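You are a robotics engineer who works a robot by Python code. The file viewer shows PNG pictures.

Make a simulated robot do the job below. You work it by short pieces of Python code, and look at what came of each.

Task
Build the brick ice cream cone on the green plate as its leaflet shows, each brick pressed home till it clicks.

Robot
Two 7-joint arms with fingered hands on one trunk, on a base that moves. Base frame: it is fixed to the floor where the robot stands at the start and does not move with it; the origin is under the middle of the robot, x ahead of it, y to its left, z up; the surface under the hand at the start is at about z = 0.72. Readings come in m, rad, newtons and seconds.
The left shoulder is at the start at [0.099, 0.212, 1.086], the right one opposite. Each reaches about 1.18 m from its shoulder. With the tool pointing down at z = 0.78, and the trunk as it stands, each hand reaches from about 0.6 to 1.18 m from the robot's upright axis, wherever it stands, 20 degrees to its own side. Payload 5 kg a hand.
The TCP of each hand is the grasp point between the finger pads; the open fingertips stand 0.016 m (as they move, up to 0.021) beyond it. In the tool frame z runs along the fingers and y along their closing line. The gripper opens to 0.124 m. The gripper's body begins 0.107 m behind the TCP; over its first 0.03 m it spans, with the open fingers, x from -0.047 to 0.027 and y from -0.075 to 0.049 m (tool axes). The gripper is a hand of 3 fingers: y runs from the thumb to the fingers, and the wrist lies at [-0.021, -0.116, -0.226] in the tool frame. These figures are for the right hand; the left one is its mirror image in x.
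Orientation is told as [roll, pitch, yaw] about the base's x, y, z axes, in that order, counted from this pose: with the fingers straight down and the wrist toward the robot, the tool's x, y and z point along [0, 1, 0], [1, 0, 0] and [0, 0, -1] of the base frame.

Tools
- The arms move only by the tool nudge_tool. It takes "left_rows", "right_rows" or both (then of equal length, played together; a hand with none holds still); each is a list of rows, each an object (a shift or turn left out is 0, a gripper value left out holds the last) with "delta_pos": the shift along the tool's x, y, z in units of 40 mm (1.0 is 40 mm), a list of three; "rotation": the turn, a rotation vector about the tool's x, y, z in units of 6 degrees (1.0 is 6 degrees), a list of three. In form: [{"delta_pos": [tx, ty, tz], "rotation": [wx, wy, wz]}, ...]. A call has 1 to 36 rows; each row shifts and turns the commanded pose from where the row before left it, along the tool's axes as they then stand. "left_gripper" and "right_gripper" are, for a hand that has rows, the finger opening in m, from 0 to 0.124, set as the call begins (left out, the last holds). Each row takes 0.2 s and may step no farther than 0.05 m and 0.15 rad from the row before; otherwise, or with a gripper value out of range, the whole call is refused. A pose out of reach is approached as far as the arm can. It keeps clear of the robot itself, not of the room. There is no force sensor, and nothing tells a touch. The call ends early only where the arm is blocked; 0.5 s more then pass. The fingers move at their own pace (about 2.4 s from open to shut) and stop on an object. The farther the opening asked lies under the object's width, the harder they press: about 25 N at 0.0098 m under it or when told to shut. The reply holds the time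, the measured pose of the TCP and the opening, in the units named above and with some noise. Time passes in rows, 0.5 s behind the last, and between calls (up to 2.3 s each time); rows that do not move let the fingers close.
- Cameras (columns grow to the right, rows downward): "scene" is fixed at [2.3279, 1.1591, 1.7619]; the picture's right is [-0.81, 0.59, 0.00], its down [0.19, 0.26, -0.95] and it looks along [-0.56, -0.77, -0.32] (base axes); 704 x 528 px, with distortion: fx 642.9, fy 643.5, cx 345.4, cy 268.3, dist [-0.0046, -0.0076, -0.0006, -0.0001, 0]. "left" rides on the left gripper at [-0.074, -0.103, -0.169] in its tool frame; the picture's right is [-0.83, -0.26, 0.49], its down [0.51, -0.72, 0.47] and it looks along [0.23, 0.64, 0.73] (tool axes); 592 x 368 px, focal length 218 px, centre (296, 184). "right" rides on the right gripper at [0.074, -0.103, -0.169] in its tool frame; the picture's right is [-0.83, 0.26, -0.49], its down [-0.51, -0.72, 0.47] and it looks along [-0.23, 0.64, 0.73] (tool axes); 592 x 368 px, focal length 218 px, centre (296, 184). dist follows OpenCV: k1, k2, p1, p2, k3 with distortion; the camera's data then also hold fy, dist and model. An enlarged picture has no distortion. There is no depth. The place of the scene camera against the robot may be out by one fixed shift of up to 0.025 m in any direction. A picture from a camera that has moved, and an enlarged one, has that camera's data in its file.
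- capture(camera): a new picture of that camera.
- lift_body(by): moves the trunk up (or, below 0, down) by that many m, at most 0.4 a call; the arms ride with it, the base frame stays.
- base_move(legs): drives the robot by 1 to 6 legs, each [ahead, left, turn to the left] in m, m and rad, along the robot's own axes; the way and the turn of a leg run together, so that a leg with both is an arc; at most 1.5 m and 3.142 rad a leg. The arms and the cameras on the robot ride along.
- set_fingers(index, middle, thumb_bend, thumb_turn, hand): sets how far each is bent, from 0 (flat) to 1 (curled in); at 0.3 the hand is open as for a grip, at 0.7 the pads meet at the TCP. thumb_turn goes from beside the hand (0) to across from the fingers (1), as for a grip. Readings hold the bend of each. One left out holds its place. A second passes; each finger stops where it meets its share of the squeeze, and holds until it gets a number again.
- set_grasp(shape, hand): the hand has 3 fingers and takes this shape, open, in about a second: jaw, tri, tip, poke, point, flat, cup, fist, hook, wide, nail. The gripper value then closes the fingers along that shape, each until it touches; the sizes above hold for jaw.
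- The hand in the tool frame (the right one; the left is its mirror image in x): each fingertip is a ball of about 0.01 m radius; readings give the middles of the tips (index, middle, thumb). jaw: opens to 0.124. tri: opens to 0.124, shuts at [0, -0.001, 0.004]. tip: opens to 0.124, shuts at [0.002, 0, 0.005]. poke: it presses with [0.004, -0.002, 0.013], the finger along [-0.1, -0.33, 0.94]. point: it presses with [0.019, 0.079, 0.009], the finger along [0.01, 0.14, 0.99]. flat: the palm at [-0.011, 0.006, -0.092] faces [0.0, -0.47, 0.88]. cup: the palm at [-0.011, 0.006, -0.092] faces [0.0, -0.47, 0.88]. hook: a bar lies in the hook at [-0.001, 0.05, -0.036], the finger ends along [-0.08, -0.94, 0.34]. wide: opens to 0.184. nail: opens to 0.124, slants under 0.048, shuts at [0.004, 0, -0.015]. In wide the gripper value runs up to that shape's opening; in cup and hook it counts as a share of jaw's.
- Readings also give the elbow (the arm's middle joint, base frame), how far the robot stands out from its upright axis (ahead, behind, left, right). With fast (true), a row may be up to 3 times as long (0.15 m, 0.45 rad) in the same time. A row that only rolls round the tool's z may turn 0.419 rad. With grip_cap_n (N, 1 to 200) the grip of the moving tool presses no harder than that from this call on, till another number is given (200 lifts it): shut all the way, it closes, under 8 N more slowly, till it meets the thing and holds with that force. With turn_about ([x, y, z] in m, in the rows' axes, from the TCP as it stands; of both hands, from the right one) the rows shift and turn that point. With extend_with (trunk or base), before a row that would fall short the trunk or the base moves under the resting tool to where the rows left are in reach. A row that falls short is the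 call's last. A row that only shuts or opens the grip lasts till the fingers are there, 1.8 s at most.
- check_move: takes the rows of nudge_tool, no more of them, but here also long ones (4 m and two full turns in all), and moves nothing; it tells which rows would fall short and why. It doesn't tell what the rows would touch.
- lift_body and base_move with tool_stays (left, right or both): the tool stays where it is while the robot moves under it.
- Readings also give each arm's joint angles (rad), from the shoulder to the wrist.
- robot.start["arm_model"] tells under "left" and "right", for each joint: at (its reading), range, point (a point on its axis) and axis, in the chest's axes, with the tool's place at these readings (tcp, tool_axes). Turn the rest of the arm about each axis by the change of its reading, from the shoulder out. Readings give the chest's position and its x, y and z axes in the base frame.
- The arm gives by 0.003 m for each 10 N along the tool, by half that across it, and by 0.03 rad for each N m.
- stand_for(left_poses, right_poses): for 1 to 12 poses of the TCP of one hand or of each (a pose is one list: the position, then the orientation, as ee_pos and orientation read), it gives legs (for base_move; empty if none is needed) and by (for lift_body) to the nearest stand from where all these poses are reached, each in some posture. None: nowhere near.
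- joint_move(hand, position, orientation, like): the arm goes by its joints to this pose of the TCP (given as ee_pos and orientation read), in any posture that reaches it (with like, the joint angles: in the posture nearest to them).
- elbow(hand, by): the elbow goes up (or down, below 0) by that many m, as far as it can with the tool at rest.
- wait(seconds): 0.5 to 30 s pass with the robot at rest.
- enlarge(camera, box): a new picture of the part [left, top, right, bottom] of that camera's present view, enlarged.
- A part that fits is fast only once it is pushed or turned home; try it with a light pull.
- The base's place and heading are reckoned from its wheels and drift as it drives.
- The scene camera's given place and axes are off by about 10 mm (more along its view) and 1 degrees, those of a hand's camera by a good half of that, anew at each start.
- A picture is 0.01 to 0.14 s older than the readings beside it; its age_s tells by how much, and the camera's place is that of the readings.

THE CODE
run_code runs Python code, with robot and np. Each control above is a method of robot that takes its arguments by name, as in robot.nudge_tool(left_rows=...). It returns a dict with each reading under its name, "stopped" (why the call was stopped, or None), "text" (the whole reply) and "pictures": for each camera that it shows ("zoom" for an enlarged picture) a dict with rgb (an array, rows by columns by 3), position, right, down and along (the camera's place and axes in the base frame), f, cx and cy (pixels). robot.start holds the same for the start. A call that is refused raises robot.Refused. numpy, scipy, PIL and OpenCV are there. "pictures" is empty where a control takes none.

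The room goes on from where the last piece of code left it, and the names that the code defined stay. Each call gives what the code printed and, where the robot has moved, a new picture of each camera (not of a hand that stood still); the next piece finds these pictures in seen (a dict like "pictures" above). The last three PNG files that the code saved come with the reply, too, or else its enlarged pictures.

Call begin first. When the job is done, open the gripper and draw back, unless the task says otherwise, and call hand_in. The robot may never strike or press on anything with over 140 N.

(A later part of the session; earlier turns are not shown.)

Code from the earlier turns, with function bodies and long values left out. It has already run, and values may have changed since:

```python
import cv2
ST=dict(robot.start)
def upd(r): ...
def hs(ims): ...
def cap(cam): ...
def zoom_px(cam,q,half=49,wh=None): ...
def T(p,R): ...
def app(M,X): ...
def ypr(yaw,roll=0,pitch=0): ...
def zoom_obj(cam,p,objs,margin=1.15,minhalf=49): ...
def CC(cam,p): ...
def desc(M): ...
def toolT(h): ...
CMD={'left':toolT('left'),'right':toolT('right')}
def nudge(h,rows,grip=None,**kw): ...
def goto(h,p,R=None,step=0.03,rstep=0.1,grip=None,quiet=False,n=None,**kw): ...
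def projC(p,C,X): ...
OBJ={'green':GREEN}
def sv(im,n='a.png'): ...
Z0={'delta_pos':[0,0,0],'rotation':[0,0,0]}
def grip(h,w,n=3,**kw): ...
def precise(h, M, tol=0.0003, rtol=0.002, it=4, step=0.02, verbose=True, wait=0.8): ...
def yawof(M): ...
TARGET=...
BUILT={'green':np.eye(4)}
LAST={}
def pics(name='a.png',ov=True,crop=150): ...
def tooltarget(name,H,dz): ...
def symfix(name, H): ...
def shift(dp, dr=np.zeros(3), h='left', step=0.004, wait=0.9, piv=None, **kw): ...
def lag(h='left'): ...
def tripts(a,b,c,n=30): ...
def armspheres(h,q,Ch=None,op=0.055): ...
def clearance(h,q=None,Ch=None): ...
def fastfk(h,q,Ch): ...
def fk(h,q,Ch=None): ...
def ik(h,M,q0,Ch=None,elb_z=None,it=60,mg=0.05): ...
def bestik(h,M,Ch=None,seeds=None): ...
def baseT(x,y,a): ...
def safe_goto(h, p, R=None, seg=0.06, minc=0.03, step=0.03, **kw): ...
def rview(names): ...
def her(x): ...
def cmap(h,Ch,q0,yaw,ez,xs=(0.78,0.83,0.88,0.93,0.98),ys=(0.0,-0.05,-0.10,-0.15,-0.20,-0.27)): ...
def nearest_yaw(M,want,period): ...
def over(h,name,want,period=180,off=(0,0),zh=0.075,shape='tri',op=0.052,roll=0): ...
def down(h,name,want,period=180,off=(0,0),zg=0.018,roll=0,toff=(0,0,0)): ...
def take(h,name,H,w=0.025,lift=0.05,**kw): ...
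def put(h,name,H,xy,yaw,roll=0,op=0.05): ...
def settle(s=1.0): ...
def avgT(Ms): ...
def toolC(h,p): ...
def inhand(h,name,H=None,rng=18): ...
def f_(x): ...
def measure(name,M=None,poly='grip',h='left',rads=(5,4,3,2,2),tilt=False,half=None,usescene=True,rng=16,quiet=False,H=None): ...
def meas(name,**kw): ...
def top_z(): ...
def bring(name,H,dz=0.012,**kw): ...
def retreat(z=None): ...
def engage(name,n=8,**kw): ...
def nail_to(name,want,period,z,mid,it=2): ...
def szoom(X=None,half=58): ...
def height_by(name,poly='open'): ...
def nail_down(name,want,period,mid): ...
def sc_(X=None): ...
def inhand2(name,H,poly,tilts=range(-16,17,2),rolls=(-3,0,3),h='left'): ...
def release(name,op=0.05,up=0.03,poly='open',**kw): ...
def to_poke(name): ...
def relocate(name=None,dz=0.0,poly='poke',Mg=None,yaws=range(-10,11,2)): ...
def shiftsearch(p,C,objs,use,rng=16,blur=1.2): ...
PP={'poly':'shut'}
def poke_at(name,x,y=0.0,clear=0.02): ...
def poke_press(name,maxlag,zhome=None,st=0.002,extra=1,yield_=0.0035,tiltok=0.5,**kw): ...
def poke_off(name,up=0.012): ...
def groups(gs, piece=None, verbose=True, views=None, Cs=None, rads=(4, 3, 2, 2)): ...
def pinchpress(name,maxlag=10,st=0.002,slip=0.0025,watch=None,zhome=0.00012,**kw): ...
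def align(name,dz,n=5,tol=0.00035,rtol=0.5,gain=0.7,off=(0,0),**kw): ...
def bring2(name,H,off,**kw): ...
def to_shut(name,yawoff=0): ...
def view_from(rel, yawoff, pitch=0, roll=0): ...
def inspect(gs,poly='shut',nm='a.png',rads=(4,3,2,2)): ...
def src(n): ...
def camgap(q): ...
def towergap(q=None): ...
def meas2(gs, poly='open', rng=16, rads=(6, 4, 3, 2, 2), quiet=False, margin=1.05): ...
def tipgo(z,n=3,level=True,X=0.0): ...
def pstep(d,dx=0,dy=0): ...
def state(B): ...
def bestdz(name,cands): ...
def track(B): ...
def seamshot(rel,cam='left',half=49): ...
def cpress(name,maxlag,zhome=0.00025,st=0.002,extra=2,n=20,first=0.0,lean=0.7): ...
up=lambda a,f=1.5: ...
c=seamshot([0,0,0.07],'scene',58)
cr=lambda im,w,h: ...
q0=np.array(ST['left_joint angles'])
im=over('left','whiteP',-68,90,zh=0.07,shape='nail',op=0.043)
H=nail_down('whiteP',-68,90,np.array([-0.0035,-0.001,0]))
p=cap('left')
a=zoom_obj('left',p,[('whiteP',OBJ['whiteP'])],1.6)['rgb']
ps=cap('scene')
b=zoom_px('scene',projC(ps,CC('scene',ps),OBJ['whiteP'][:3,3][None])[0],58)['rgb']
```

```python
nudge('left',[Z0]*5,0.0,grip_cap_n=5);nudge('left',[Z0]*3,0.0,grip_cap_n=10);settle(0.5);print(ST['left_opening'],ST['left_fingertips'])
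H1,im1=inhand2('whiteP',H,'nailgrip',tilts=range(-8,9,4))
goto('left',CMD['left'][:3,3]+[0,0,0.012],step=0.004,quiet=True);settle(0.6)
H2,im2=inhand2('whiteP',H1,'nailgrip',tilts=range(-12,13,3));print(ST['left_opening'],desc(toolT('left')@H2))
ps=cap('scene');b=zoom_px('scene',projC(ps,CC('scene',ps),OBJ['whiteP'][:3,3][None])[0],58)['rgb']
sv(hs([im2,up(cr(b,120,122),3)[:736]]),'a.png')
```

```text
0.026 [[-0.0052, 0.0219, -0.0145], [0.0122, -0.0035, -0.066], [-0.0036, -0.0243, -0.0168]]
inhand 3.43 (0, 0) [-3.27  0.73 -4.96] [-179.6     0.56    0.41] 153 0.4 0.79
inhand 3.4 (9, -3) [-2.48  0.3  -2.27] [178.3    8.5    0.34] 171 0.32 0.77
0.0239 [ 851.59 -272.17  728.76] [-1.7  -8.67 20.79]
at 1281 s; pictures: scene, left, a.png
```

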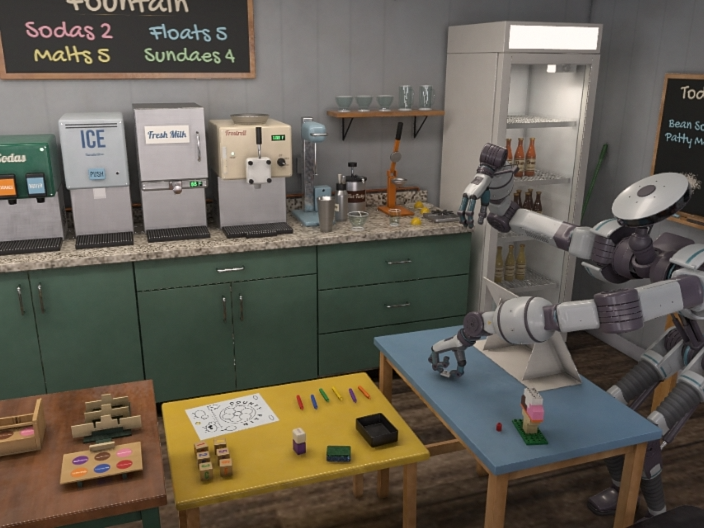

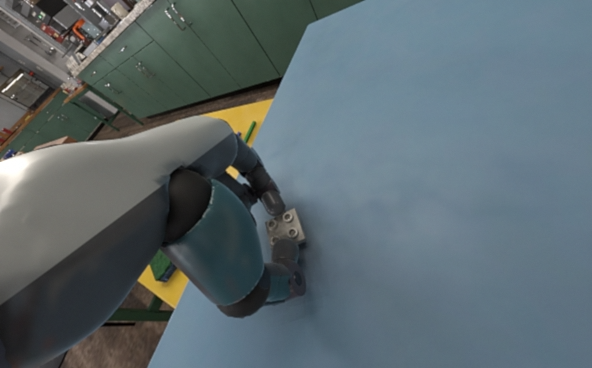

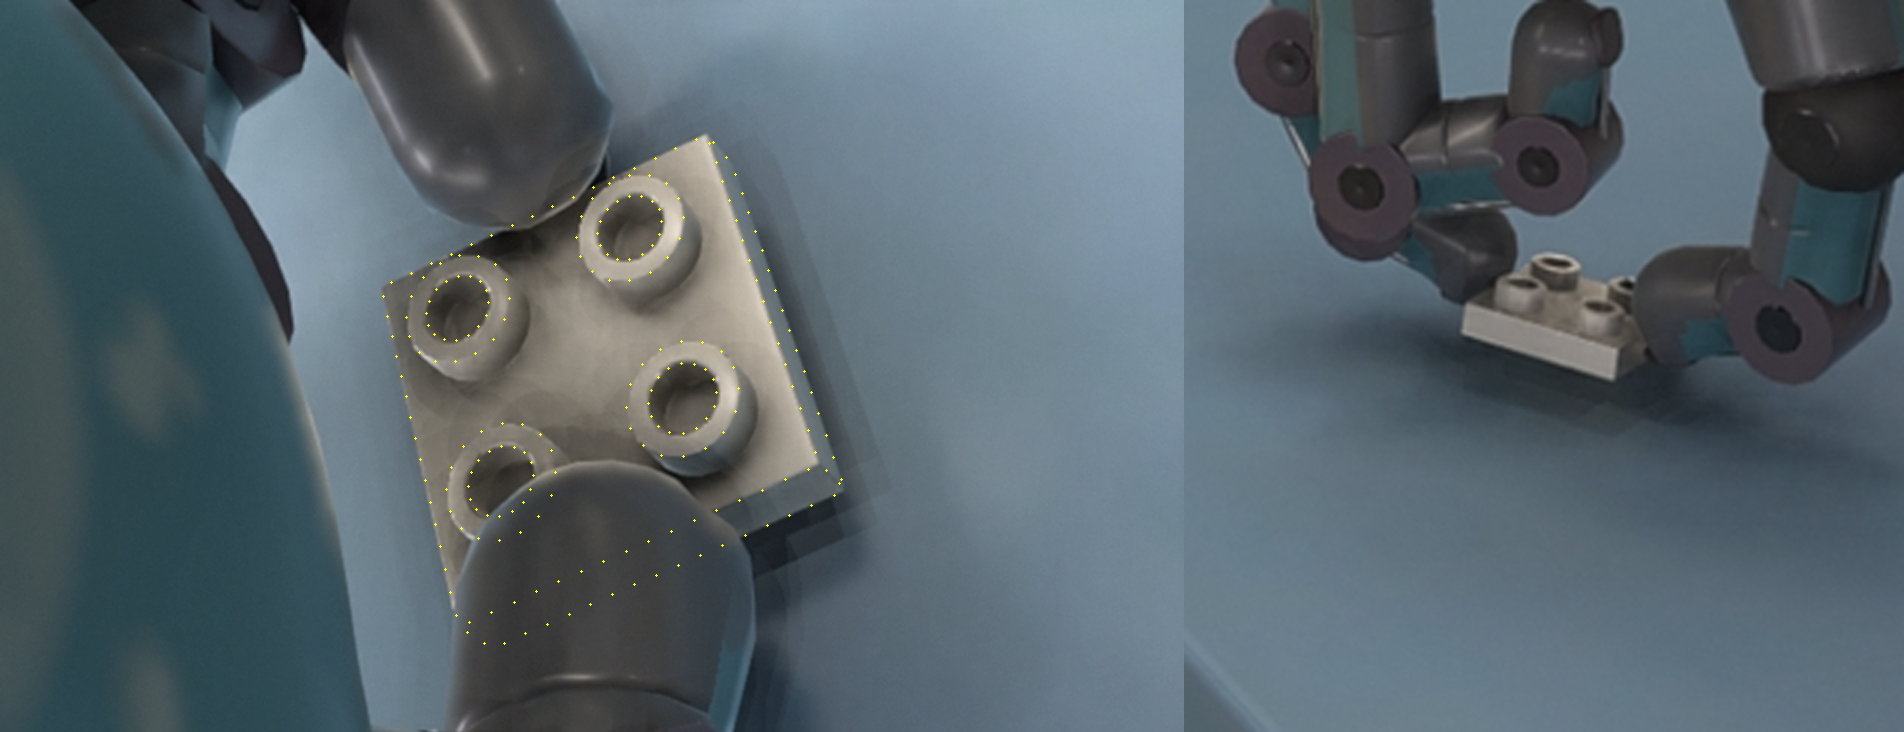

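```python
settle(3.0);H3,im=inhand2('whiteP',H2,'nailgrip',tilts=(-3,0,3),rolls=(0,));print(ST['left_opening'])
p=CMD['left'][:3,3].copy()
goto('left',p+[0.0,0.03,0.006],step=0.01,quiet=True);goto('left',p+[0,0,0.003],step=0.01,quiet=True);settle(1.5)
H4,im=inhand2('whiteP',H3,'nailgrip',tilts=(-3,0,3),rolls=(0,));print(ST['left_opening'],ST['left_fingertips']);sv(im,'a.png')
```

```text
inhand 3.7 (0, 0) [-2.46  0.36 -2.17] [178.26   8.39   0.37] 169 0.29 0.78
0.0239
inhand 3.74 (0, 0) [-2.41  0.39 -2.1 ] [178.26   8.59   0.4 ] 168 0.33 0.81
0.0239 [[-0.005, 0.0212, -0.0141], [0.012, -0.0026, -0.0718], [-0.003, -0.0248, -0.0152]]
at 1287 s; pictures: scene, a.png
```

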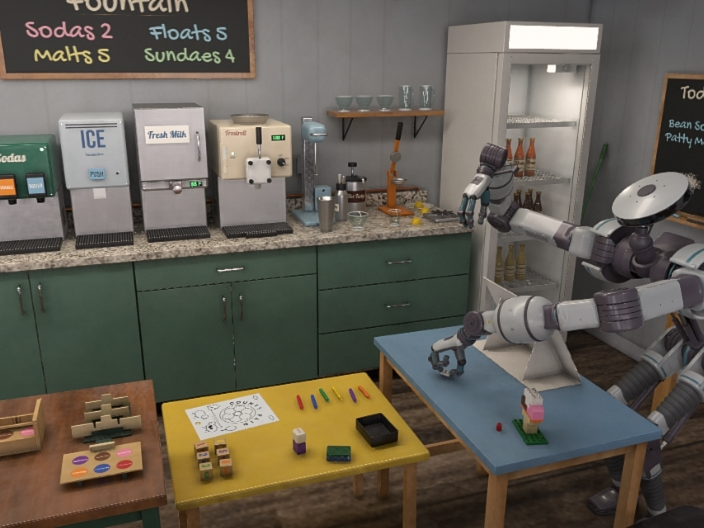

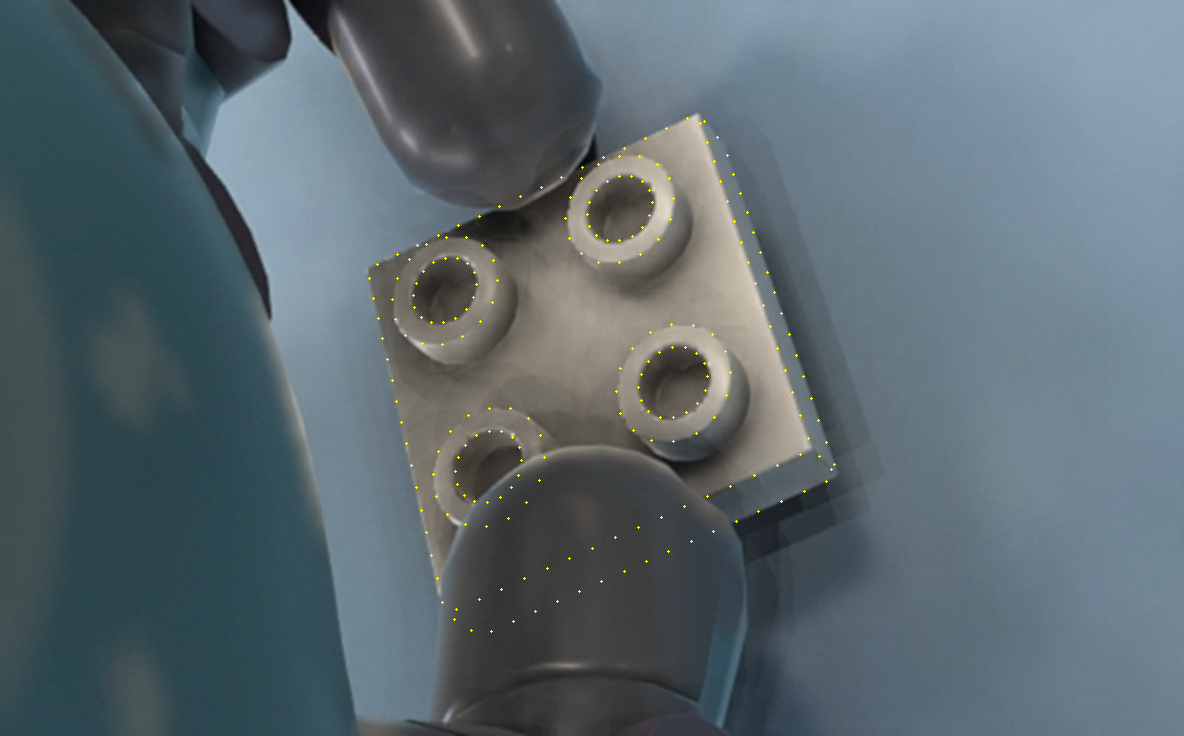

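```python
H=symfix('whiteP',H4);Tt=tooltarget('whiteP',H,0.03);print(desc(Tt),desc(TARGET['whiteP']))
p=CMD['left'][:3,3].copy()
safe_goto('left',[p[0],p[1],0.80],step=0.01)
H5,im=inhand2('whiteP',H,'nailgrip',tilts=(-3,0,3),rolls=(0,))
safe_goto('left',[p[0],p[1],Tt[2,3]+0.012],step=0.012)
safe_goto('left',[Tt[0,3],Tt[1,3],Tt[2,3]+0.012],Tt[:3,:3],step=0.012);settle(0.6)
H,im=inhand2('whiteP',H5,'nailgrip',tilts=(-3,0,3),rolls=(0,))
precise('left',tooltarget('whiteP',H,0.022),it=1,step=0.008,verbose=False);dp,dr=measure('whiteP',H=H,poly='nailgrip');pics()
```

```text
[906.67 123.79 875.24] [-178.18    8.57   58.67] [  0.     0.   127.36] [0. 0. 0.]
left at [ 0.853  -0.2714  0.7973] min clearance 0.086 elbow [0.7383, 0.258, 1.1438] q [ 2.35  0.34 -1.92  1.55  1.48 -0.66  0.38]
inhand 3.63 (0, 0) [-2.14  0.64 -1.69] [-178.35   -9.28 -179.64] 172 0.37 0.79
left at [ 0.8532 -0.2714  0.8862] min clearance 0.124 elbow [0.7341, 0.2707, 1.1868] q [ 2.44  0.36 -1.85  1.56  1.6  -0.76  0.32]
left at [0.9015 0.1238 0.8813] min clearance 0.101 elbow [0.5977, 0.5961, 1.1628] q [ 2.6   1.11 -2.01  1.96  1.45 -0.84  0.69]
inhand 3.37 (3, 0) [-2.6  -0.22 -2.85] [-178.76  -10.61 -179.65] 170 0.36 0.85
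whiteP err [-0.78  0.02 23.19] deg [ 0.28  0.34 -0.2 ] | H [-2.4 -0.1 -2.7] | plate [905.8 121.6] -121.98  | lag [-3.   4.   3.9] | sc 2.9 3.2 Hs:1046/0.30 Hp:171/0.35 Ss:1862/0.46 Sp:154/0.63
at 1302 s; pictures: scene, left, a.png
```

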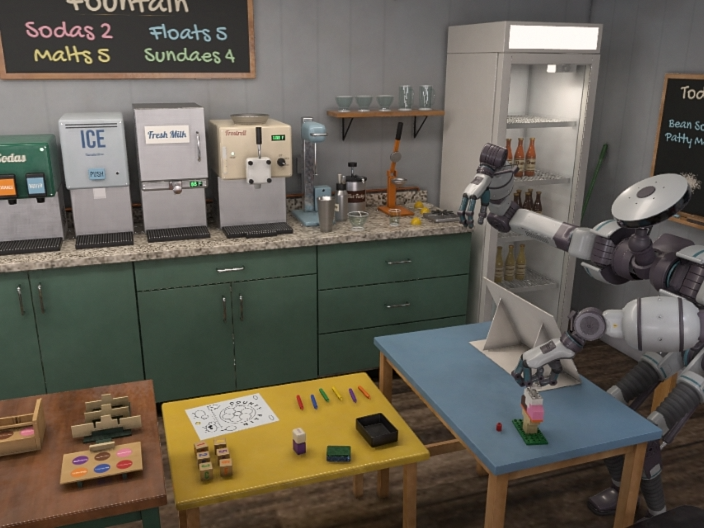

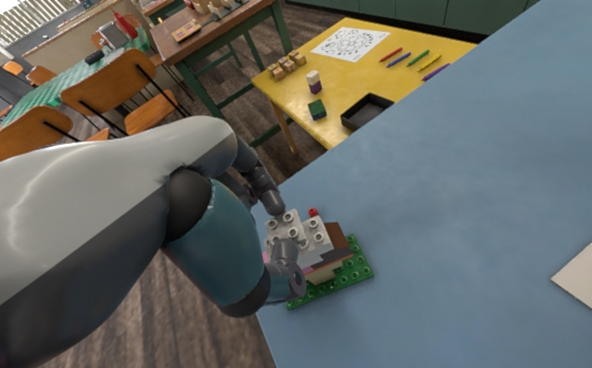

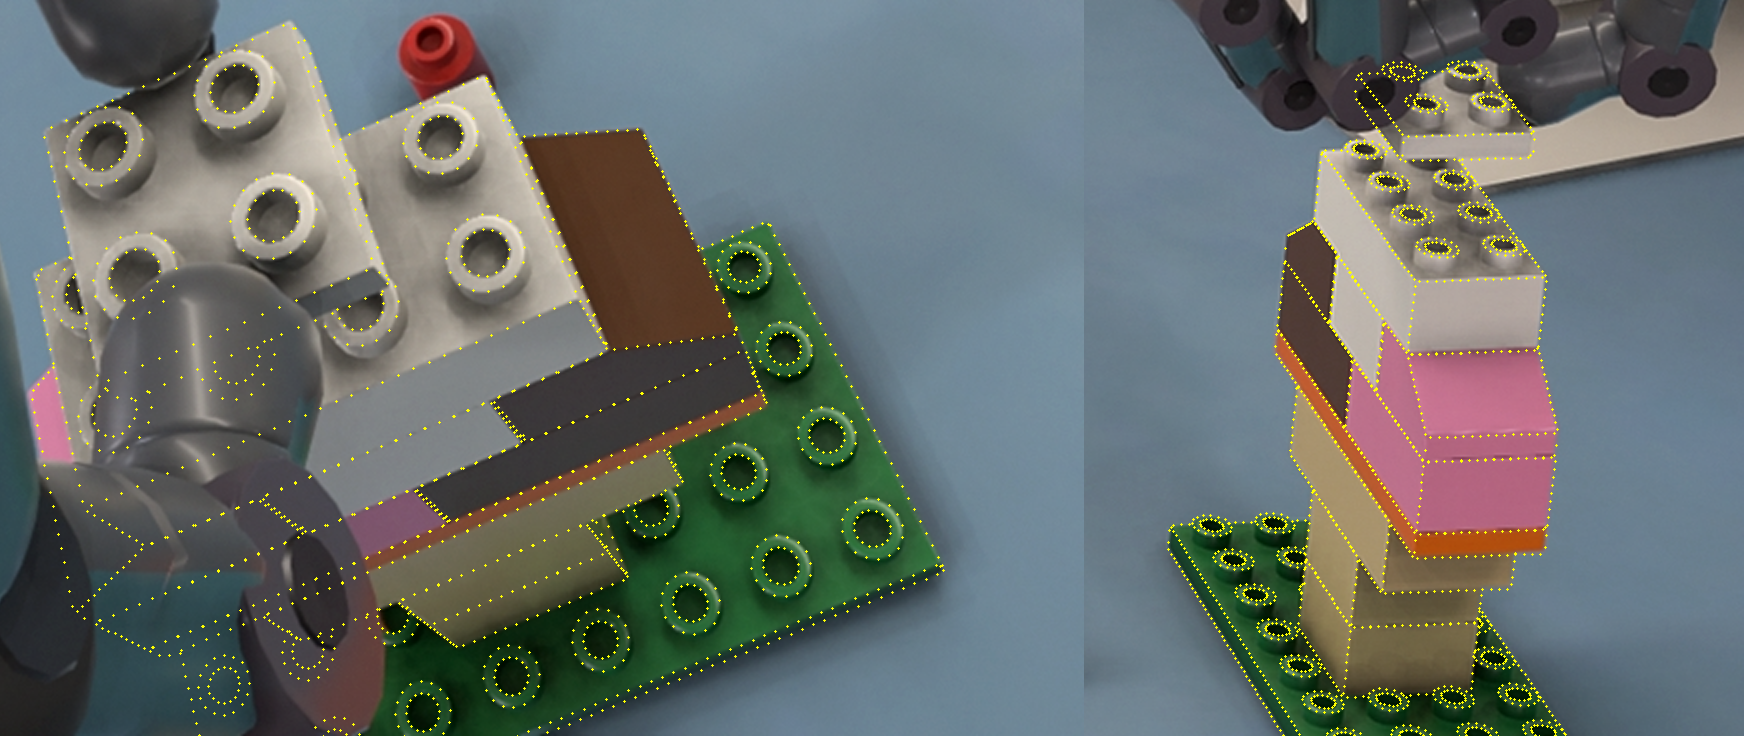

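```python
NG={'poly':'nailgrip'}
print(align('whiteP',0.012,n=2,tol=0.0007,rtol=0.9,**NG))
print(align('whiteP',0.0065,n=4,tol=0.0005,rtol=0.8,**NG))
LAST['lag0']=lag()[2]
print(engage('whiteP',n=5,**NG));pics(ov=False)
```

```text
whiteP err [-0.69  0.22 12.46] deg [ 0.54 -0.14 -0.2 ] | H [-2.4 -0.1 -2.7] | plate [905.7 121.6] -122.0  | lag [-3.2  4.6  2.6] | sc 2.9 3.3 Hs:1002/0.32 Hp:168/0.34 Ss:1771/0.45 Sp:158/0.75
True
whiteP err [ 0.16 -0.09  6.05] deg [ 0.03 -0.12 -0.2 ] | H [-2.4 -0.  -2.6] | plate [905.6 121.4] -122.01  | lag [-3.2  4.3  4.6] | sc 2.8 3.5 Hs:990/0.31 Hp:170/0.30 Ss:1694/0.43 Sp:151/0.74
True
whiteP err [ 0.17 -0.06  4.67] deg [ 0.13 -0.04 -0.17] | H [-2.4  0.  -2.6] | plate [905.6 121.4] -122.01  | lag [-3.7  4.8  3.5] | sc 2.8 3.5 Hs:995/0.31 Hp:171/0.29 Ss:1691/0.42 Sp:160/0.72
whiteP err [-0.15 -0.01  3.65] deg [ 0.03 -0.4  -0.07] | H [-2.5 -0.  -2.7] | plate [905.4 121.3] -121.97  | lag [-2.3  5.   4. ] | sc 2.5 3.5 Hs:989/0.30 Hp:171/0.27 Ss:1694/0.42 Sp:148/0.70
True
at 1308 s; pictures: scene, left, a.png
```

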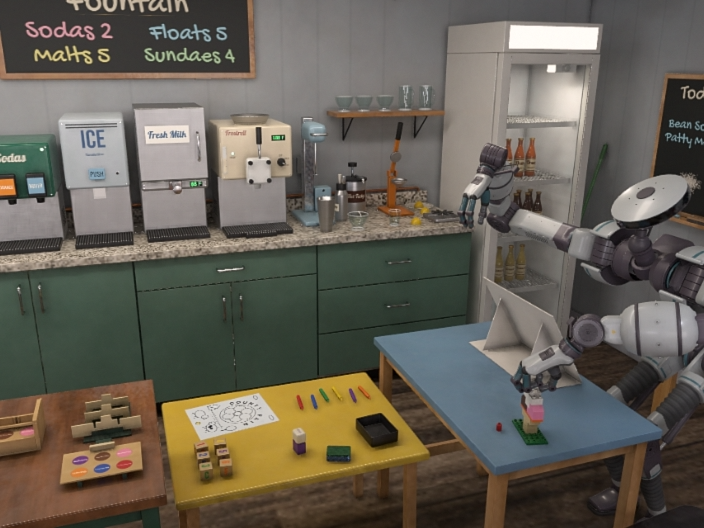

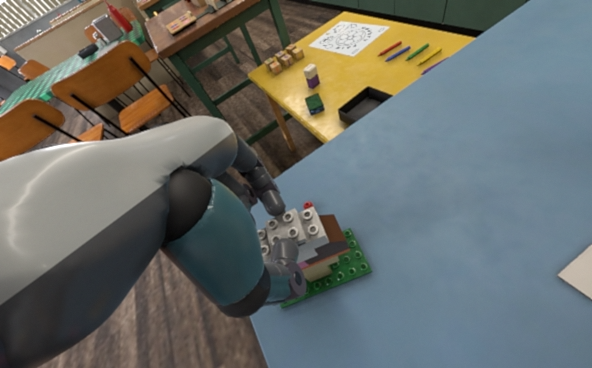

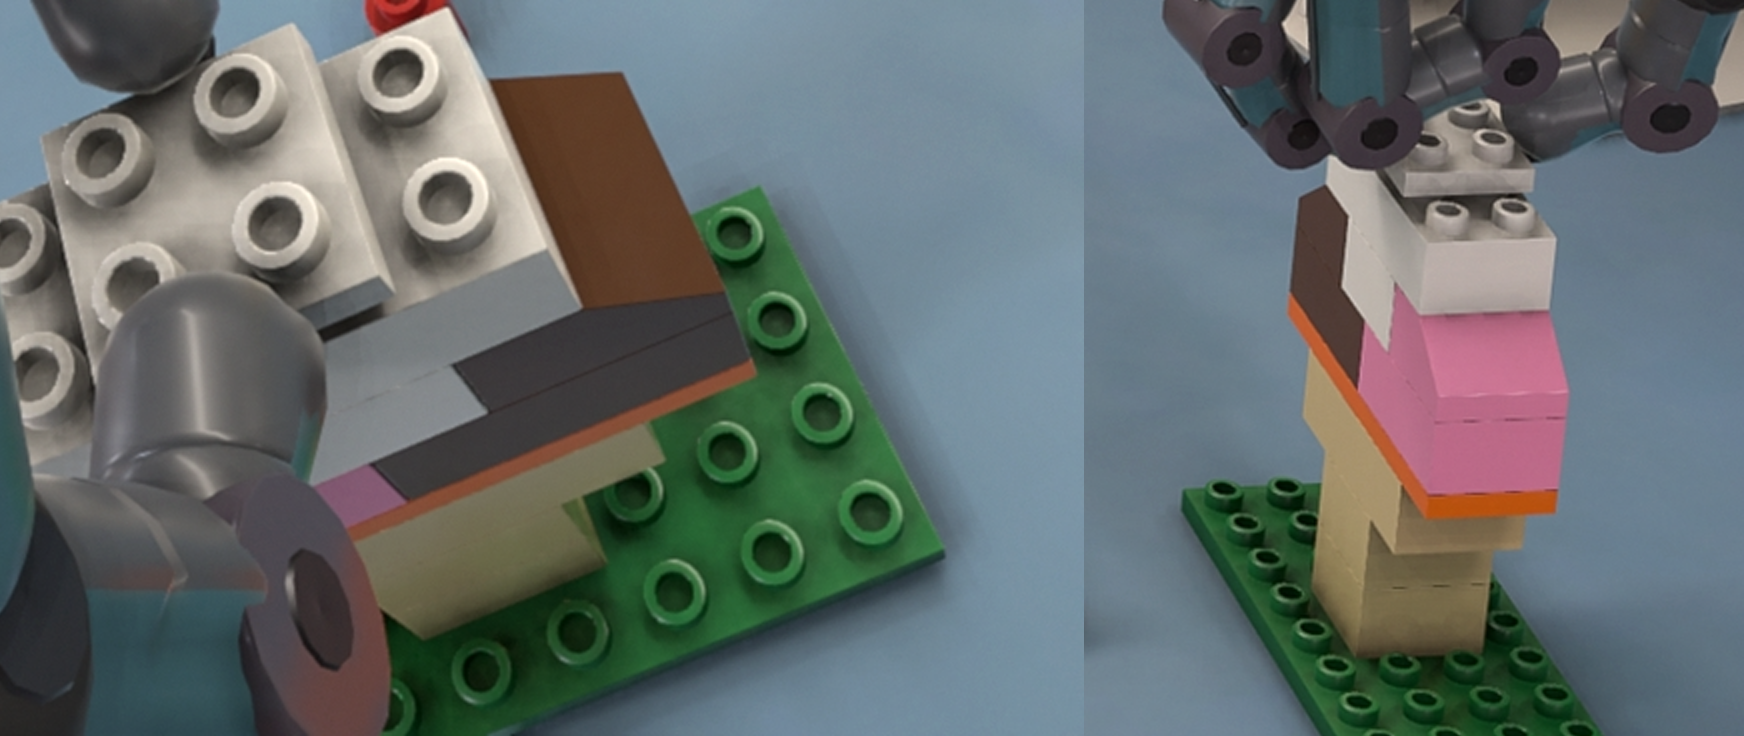

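```python
h0=LAST['H'][2,3]
for i in range(3):
    shift([0,0,-0.0013],step=0.001,wait=0.6);dp,dr=meas('whiteP',**NG)
    if lag()[2]<LAST['lag0']-2.5 or LAST['H'][2,3]<h0-0.0012 or dp[2]<0.0031: break
release('whiteP',op=0.046,up=0.035,poly='nail');pics(ov=False)
```

```text
whiteP err [-0.1  -0.14  3.49] deg [-0.18 -0.67 -0.1 ] | H [-2.6 -0.1 -2.9] | plate [905.4 121.3] -121.98  | lag [-2.3  5.   3.1] | sc 2.4 3.6 Hs:985/0.31 Hp:173/0.25 Ss:1696/0.43 Sp:144/0.71
whiteP err [-0.17  0.07  3.02] deg [ 0.13 -1.14 -0.02] | H [-2.5  0.  -2.9] | plate [905.4 121.3] -121.97  | lag [-2.9  5.1  0.1] | sc 2.8 3.6 Hs:980/0.31 Hp:174/0.25 Ss:1685/0.43 Sp:158/0.69
whiteP err [-0.04  0.09  3.02] deg [ 0.2  -1.55 -0.03] | H [ 3.   0.8 28.8] | plate [905.3 121.3] -121.97  | lag [-2.8  5.4  3.7] | sc 2.9 3.9 Hs:1046/0.34 Hp:172/0.21 Ss:1716/0.44 Sp:210/0.52
at 1315 s; pictures: scene, left, a.png
```

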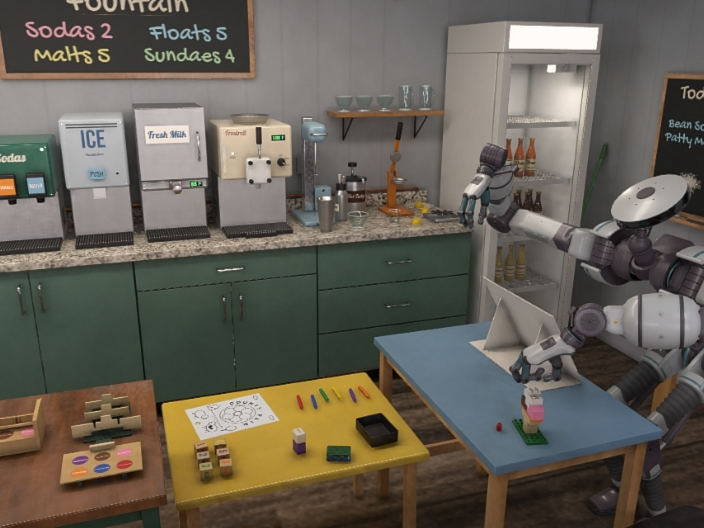

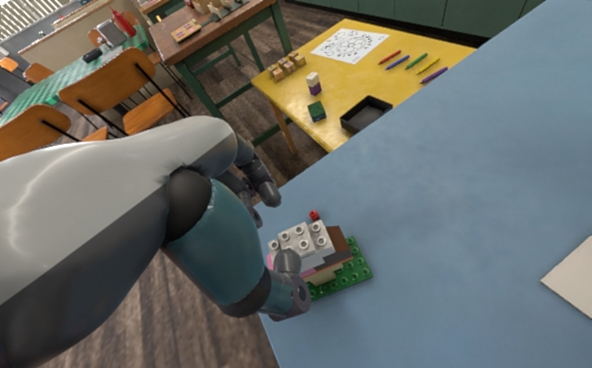

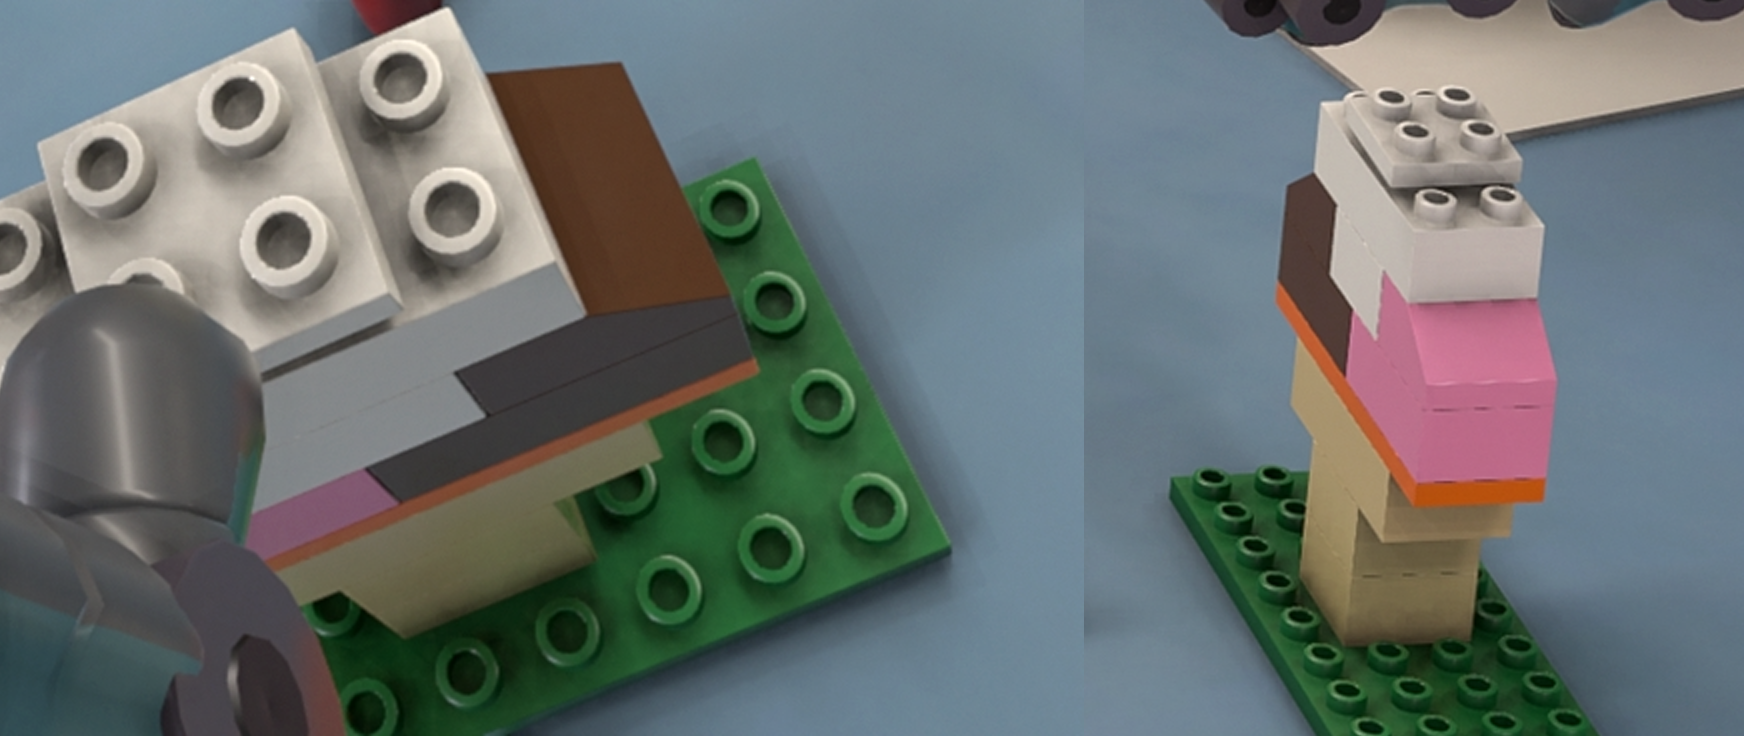

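```python
Mp=LAST['M'];BUILT['whiteP']=np.linalg.inv(OBJ['green'])@Mp
yw=yawof(OBJ['green'])+90
goto('left',app(OBJ['green'],[0,0,0.19]),ypr(yw),step=0.015,quiet=True)
upd(robot.set_grasp(shape='tip',hand='left'));nudge('left',[Z0],None,grip_cap_n=200);grip('left',0.003,4);settle(0.5)
print(ST['left_fingertips'],ST['left_opening'])
precise('left',T(app(OBJ['green'],[0,0,0.172]),ypr(yw)),it=1,step=0.008,verbose=False)
B=meas2([['whiteP']],poly='shut',rng=20);pics(ov=False)
```

```text
[[-0.0034, 0.011, 0.0057], [0.0132, -0.0043, -0.0558], [-0.0004, -0.0132, 0.0042]] 0.0013
plate [905.4 121.3] -121.95 lag [-2.8  4.7  3.1] sc 2.8 tips [[3.7, 11.0, 165.9], [-13.0, -4.5, 227.3], [0.6, -13.1, 167.2]] op 0.0013
      whiteP [-0.1   0.23  3.09] [ 0.5  -0.96 -0.51]
at 1325 s; pictures: scene, left, a.png
```

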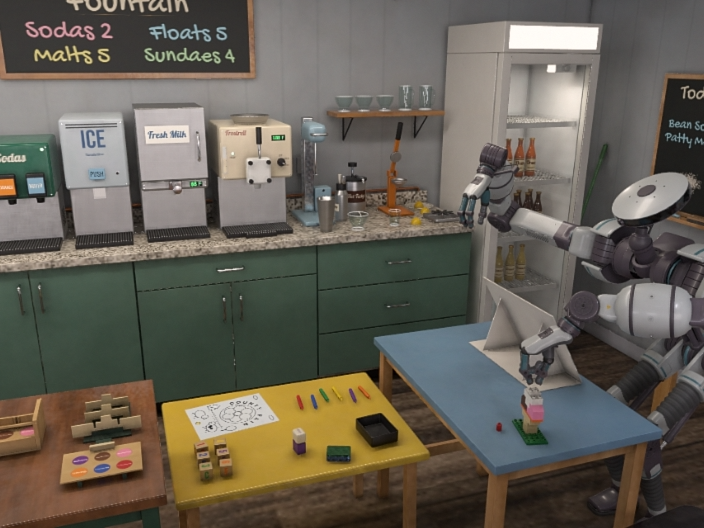

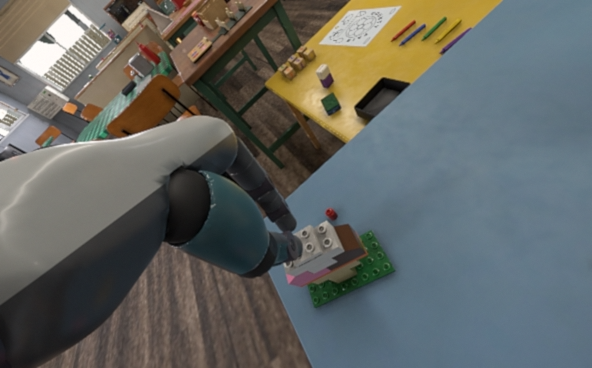

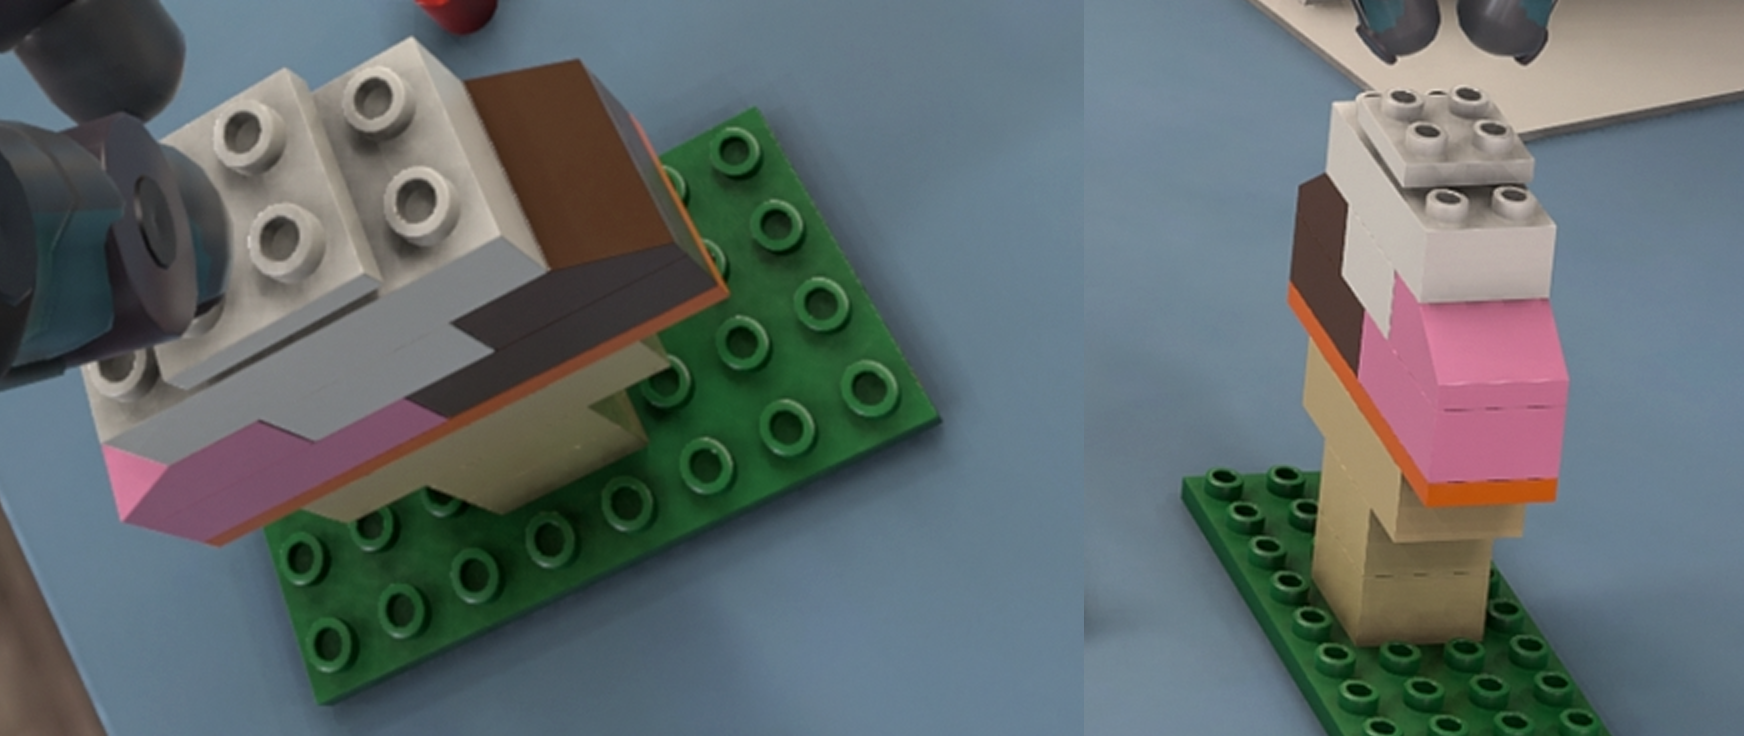

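```python
UPP=['tan24','orange','pink23','brown23','white22','pinkS','brownS','white24'];GS=[['whiteP'],UPP]
for i in range(3):
    tp=LAST['tips'][[0,2]]+[0,0.0015,0];mid=tp.mean(0);d=tp[0]-tp[1]
    e=np.array([0,0,0.154])-mid;dr=np.array([-np.arctan2(d[2],d[1]),0,np.arctan2(d[0],d[1])])
    if np.abs(e[:2]).max()<0.0008 and abs(e[2])<0.0015 and np.degrees(np.abs(dr).max())<2.5: break
    shift(e*[0.8,0.8,1],dr*0.8,step=0.005,piv=app(OBJ['green'],mid));meas2(GS,poly='shut')
pics(ov=False);t0=np.array(ST['left_fingertips']);L0=lag()
```

```text
plate [905.5 121.4] -122.0 lag [-2.4  3.8  3.4] sc 2.5 tips [[1.5, 11.4, 153.8], [-13.5, -8.1, 214.5], [0.9, -13.0, 154.2]] op 0.0013
      whiteP [0.15 0.5  3.31] [ 0.66 -1.43  0.18]
      tan24 [-0.13  0.04  0.51] [-0.15  0.34 -0.03]
plate [905.5 121.4] -122.0 lag [-2.   4.3  2.7] sc 2.9 tips [[0.4, 11.0, 154.0], [-14.4, -9.8, 214.3], [0.1, -13.4, 154.0]] op 0.0013
      whiteP [0.15 0.47 3.29] [ 0.52 -1.28  0.09]
      tan24 [-0.13  0.04  0.5 ] [-0.13  0.35 -0.04]
at 1329 s; pictures: scene, left, a.png
```

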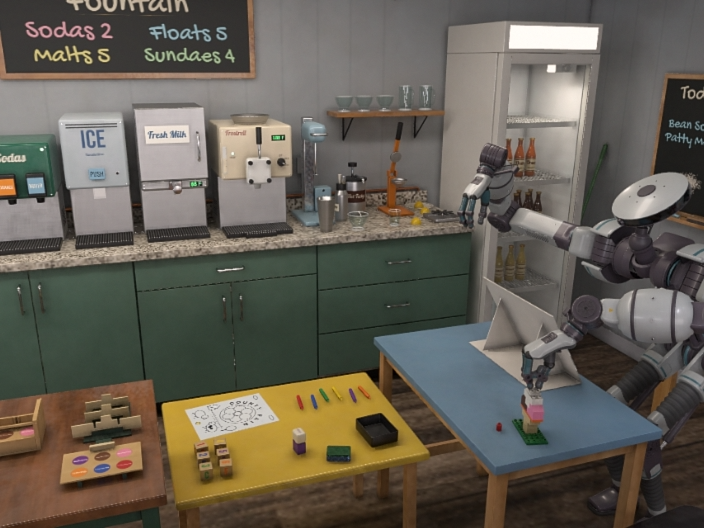

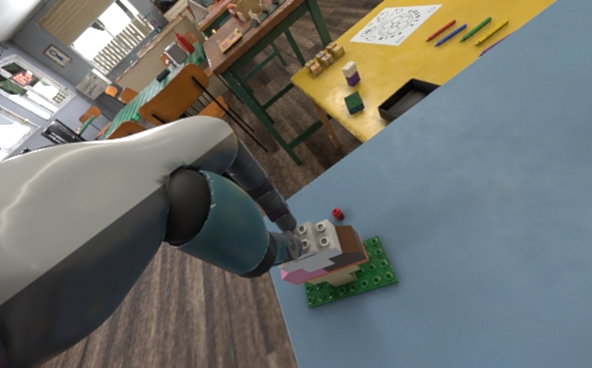

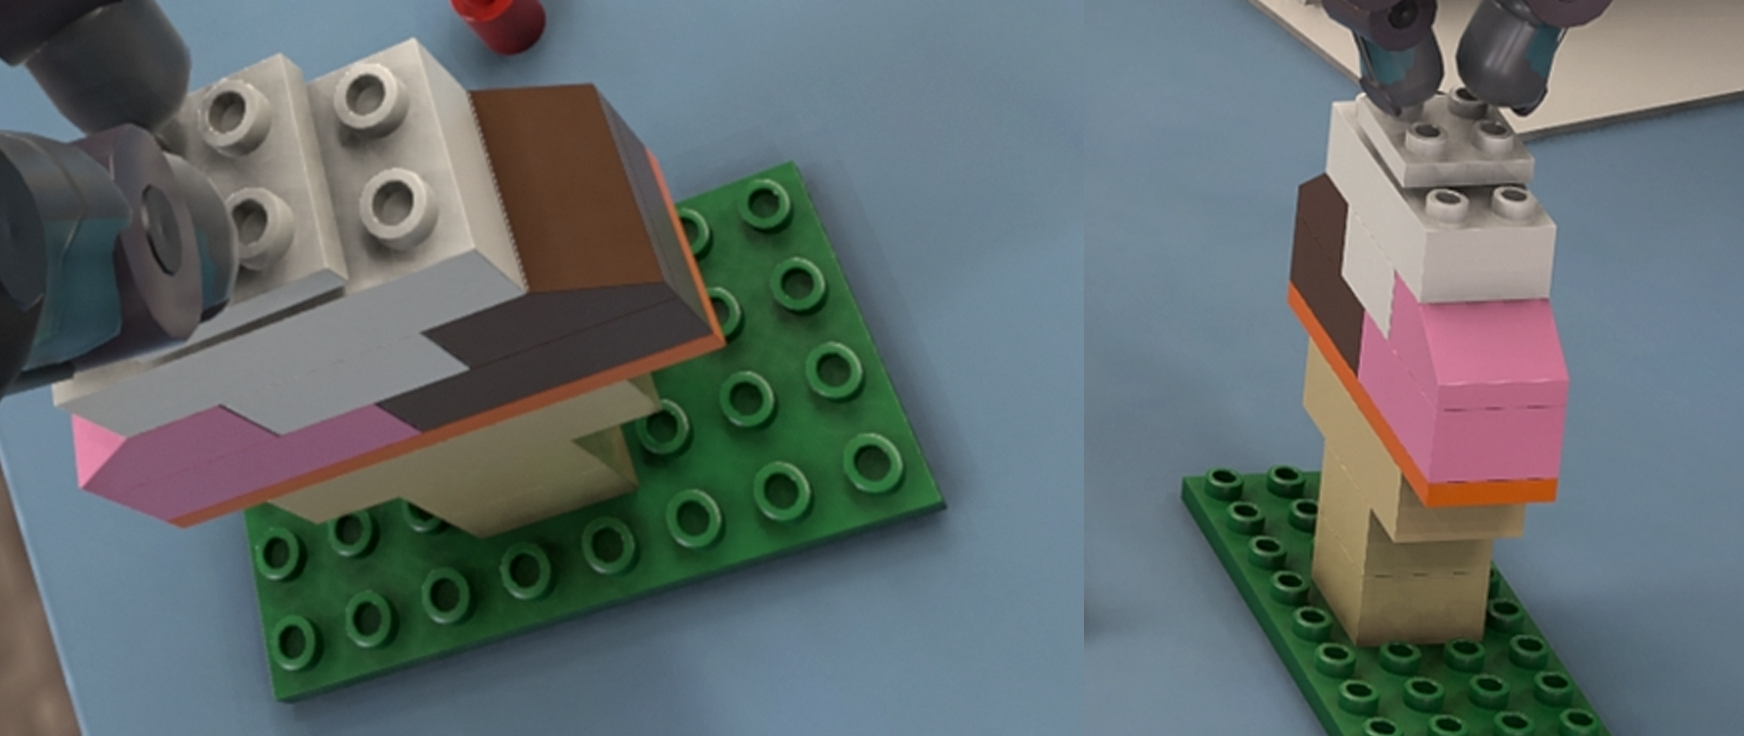

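```python
Mp=OBJ['green']@BUILT.pop('whiteP');measure('whiteP',Mp,**PP)
print(cpress('whiteP',11,first=0.004,n=12,zhome=0.0002,extra=2,lean=0.8));print(ST['left_fingertips']);pics(ov=False)
```

```text
whiteP err [-0.15  0.29  3.11] deg [ 0.7  -0.77 -0.5 ] | H [-1.7 -0.6 28.6] | plate [905.3 121.3] -121.98  | lag [-2.   4.3  2.7] | sc 3.0 2.5 Hs:1420/0.28 Hp:77/0.59 Ss:1695/0.42 Sp:170/0.42
whiteP err [ 1.43 -0.54  1.91] deg [ 0.08  0.69 -0.45] | H [-3.2 -1.4 25.9] | plate [905.4 121.3] -121.97  | lag [-2.2  3.7  2.7] | sc 2.7 2.4 Hs:1410/0.28 Hp:41/0.50 Ss:1704/0.42 Sp:148/0.59
      ball [ -1.8  -2.  151.1] tips 1.9 upper tower [-0.12  0.03  0.51] [-0.15  0.32 -0.04]
whiteP err [-0.42  0.32  2.96] deg [ 1.04  0.67 -0.  ] | H [-1.6  0.5 23.6] | plate [905.3 121.3] -121.99  | lag [-2.6  4.6  1.4] | sc 3.0 1.9 Hs:1392/0.28 Hp:47/0.25 Ss:1689/0.43 Sp:149/0.56
      ball [ -1.9  -2.7 149.8] tips 1.3 upper tower [-0.12  0.03  0.52] [-0.09  0.33 -0.02]
whiteP err [-0.67  0.57  2.64] deg [ 2.42  1.37 -0.02] | H [-1.2  0.5 23.1] | plate [905.3 121.3] -122.0  | lag [-2.8  6.5  2.1] | sc 2.9 2.5 Hs:1397/0.29 Hp:45/0.23 Ss:1691/0.42 Sp:125/0.48
      ball [ -1.8  -2.4 149. ] tips 14.6 upper tower [-0.12  0.02  0.52] [-0.11  0.33 -0.05]
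limit
[[-0.0026, 0.0116, 0.0048], [0.0125, -0.0039, -0.0704], [-0.0003, -0.0109, 0.0032]]
at 1333 s; pictures: scene, left, a.png
```

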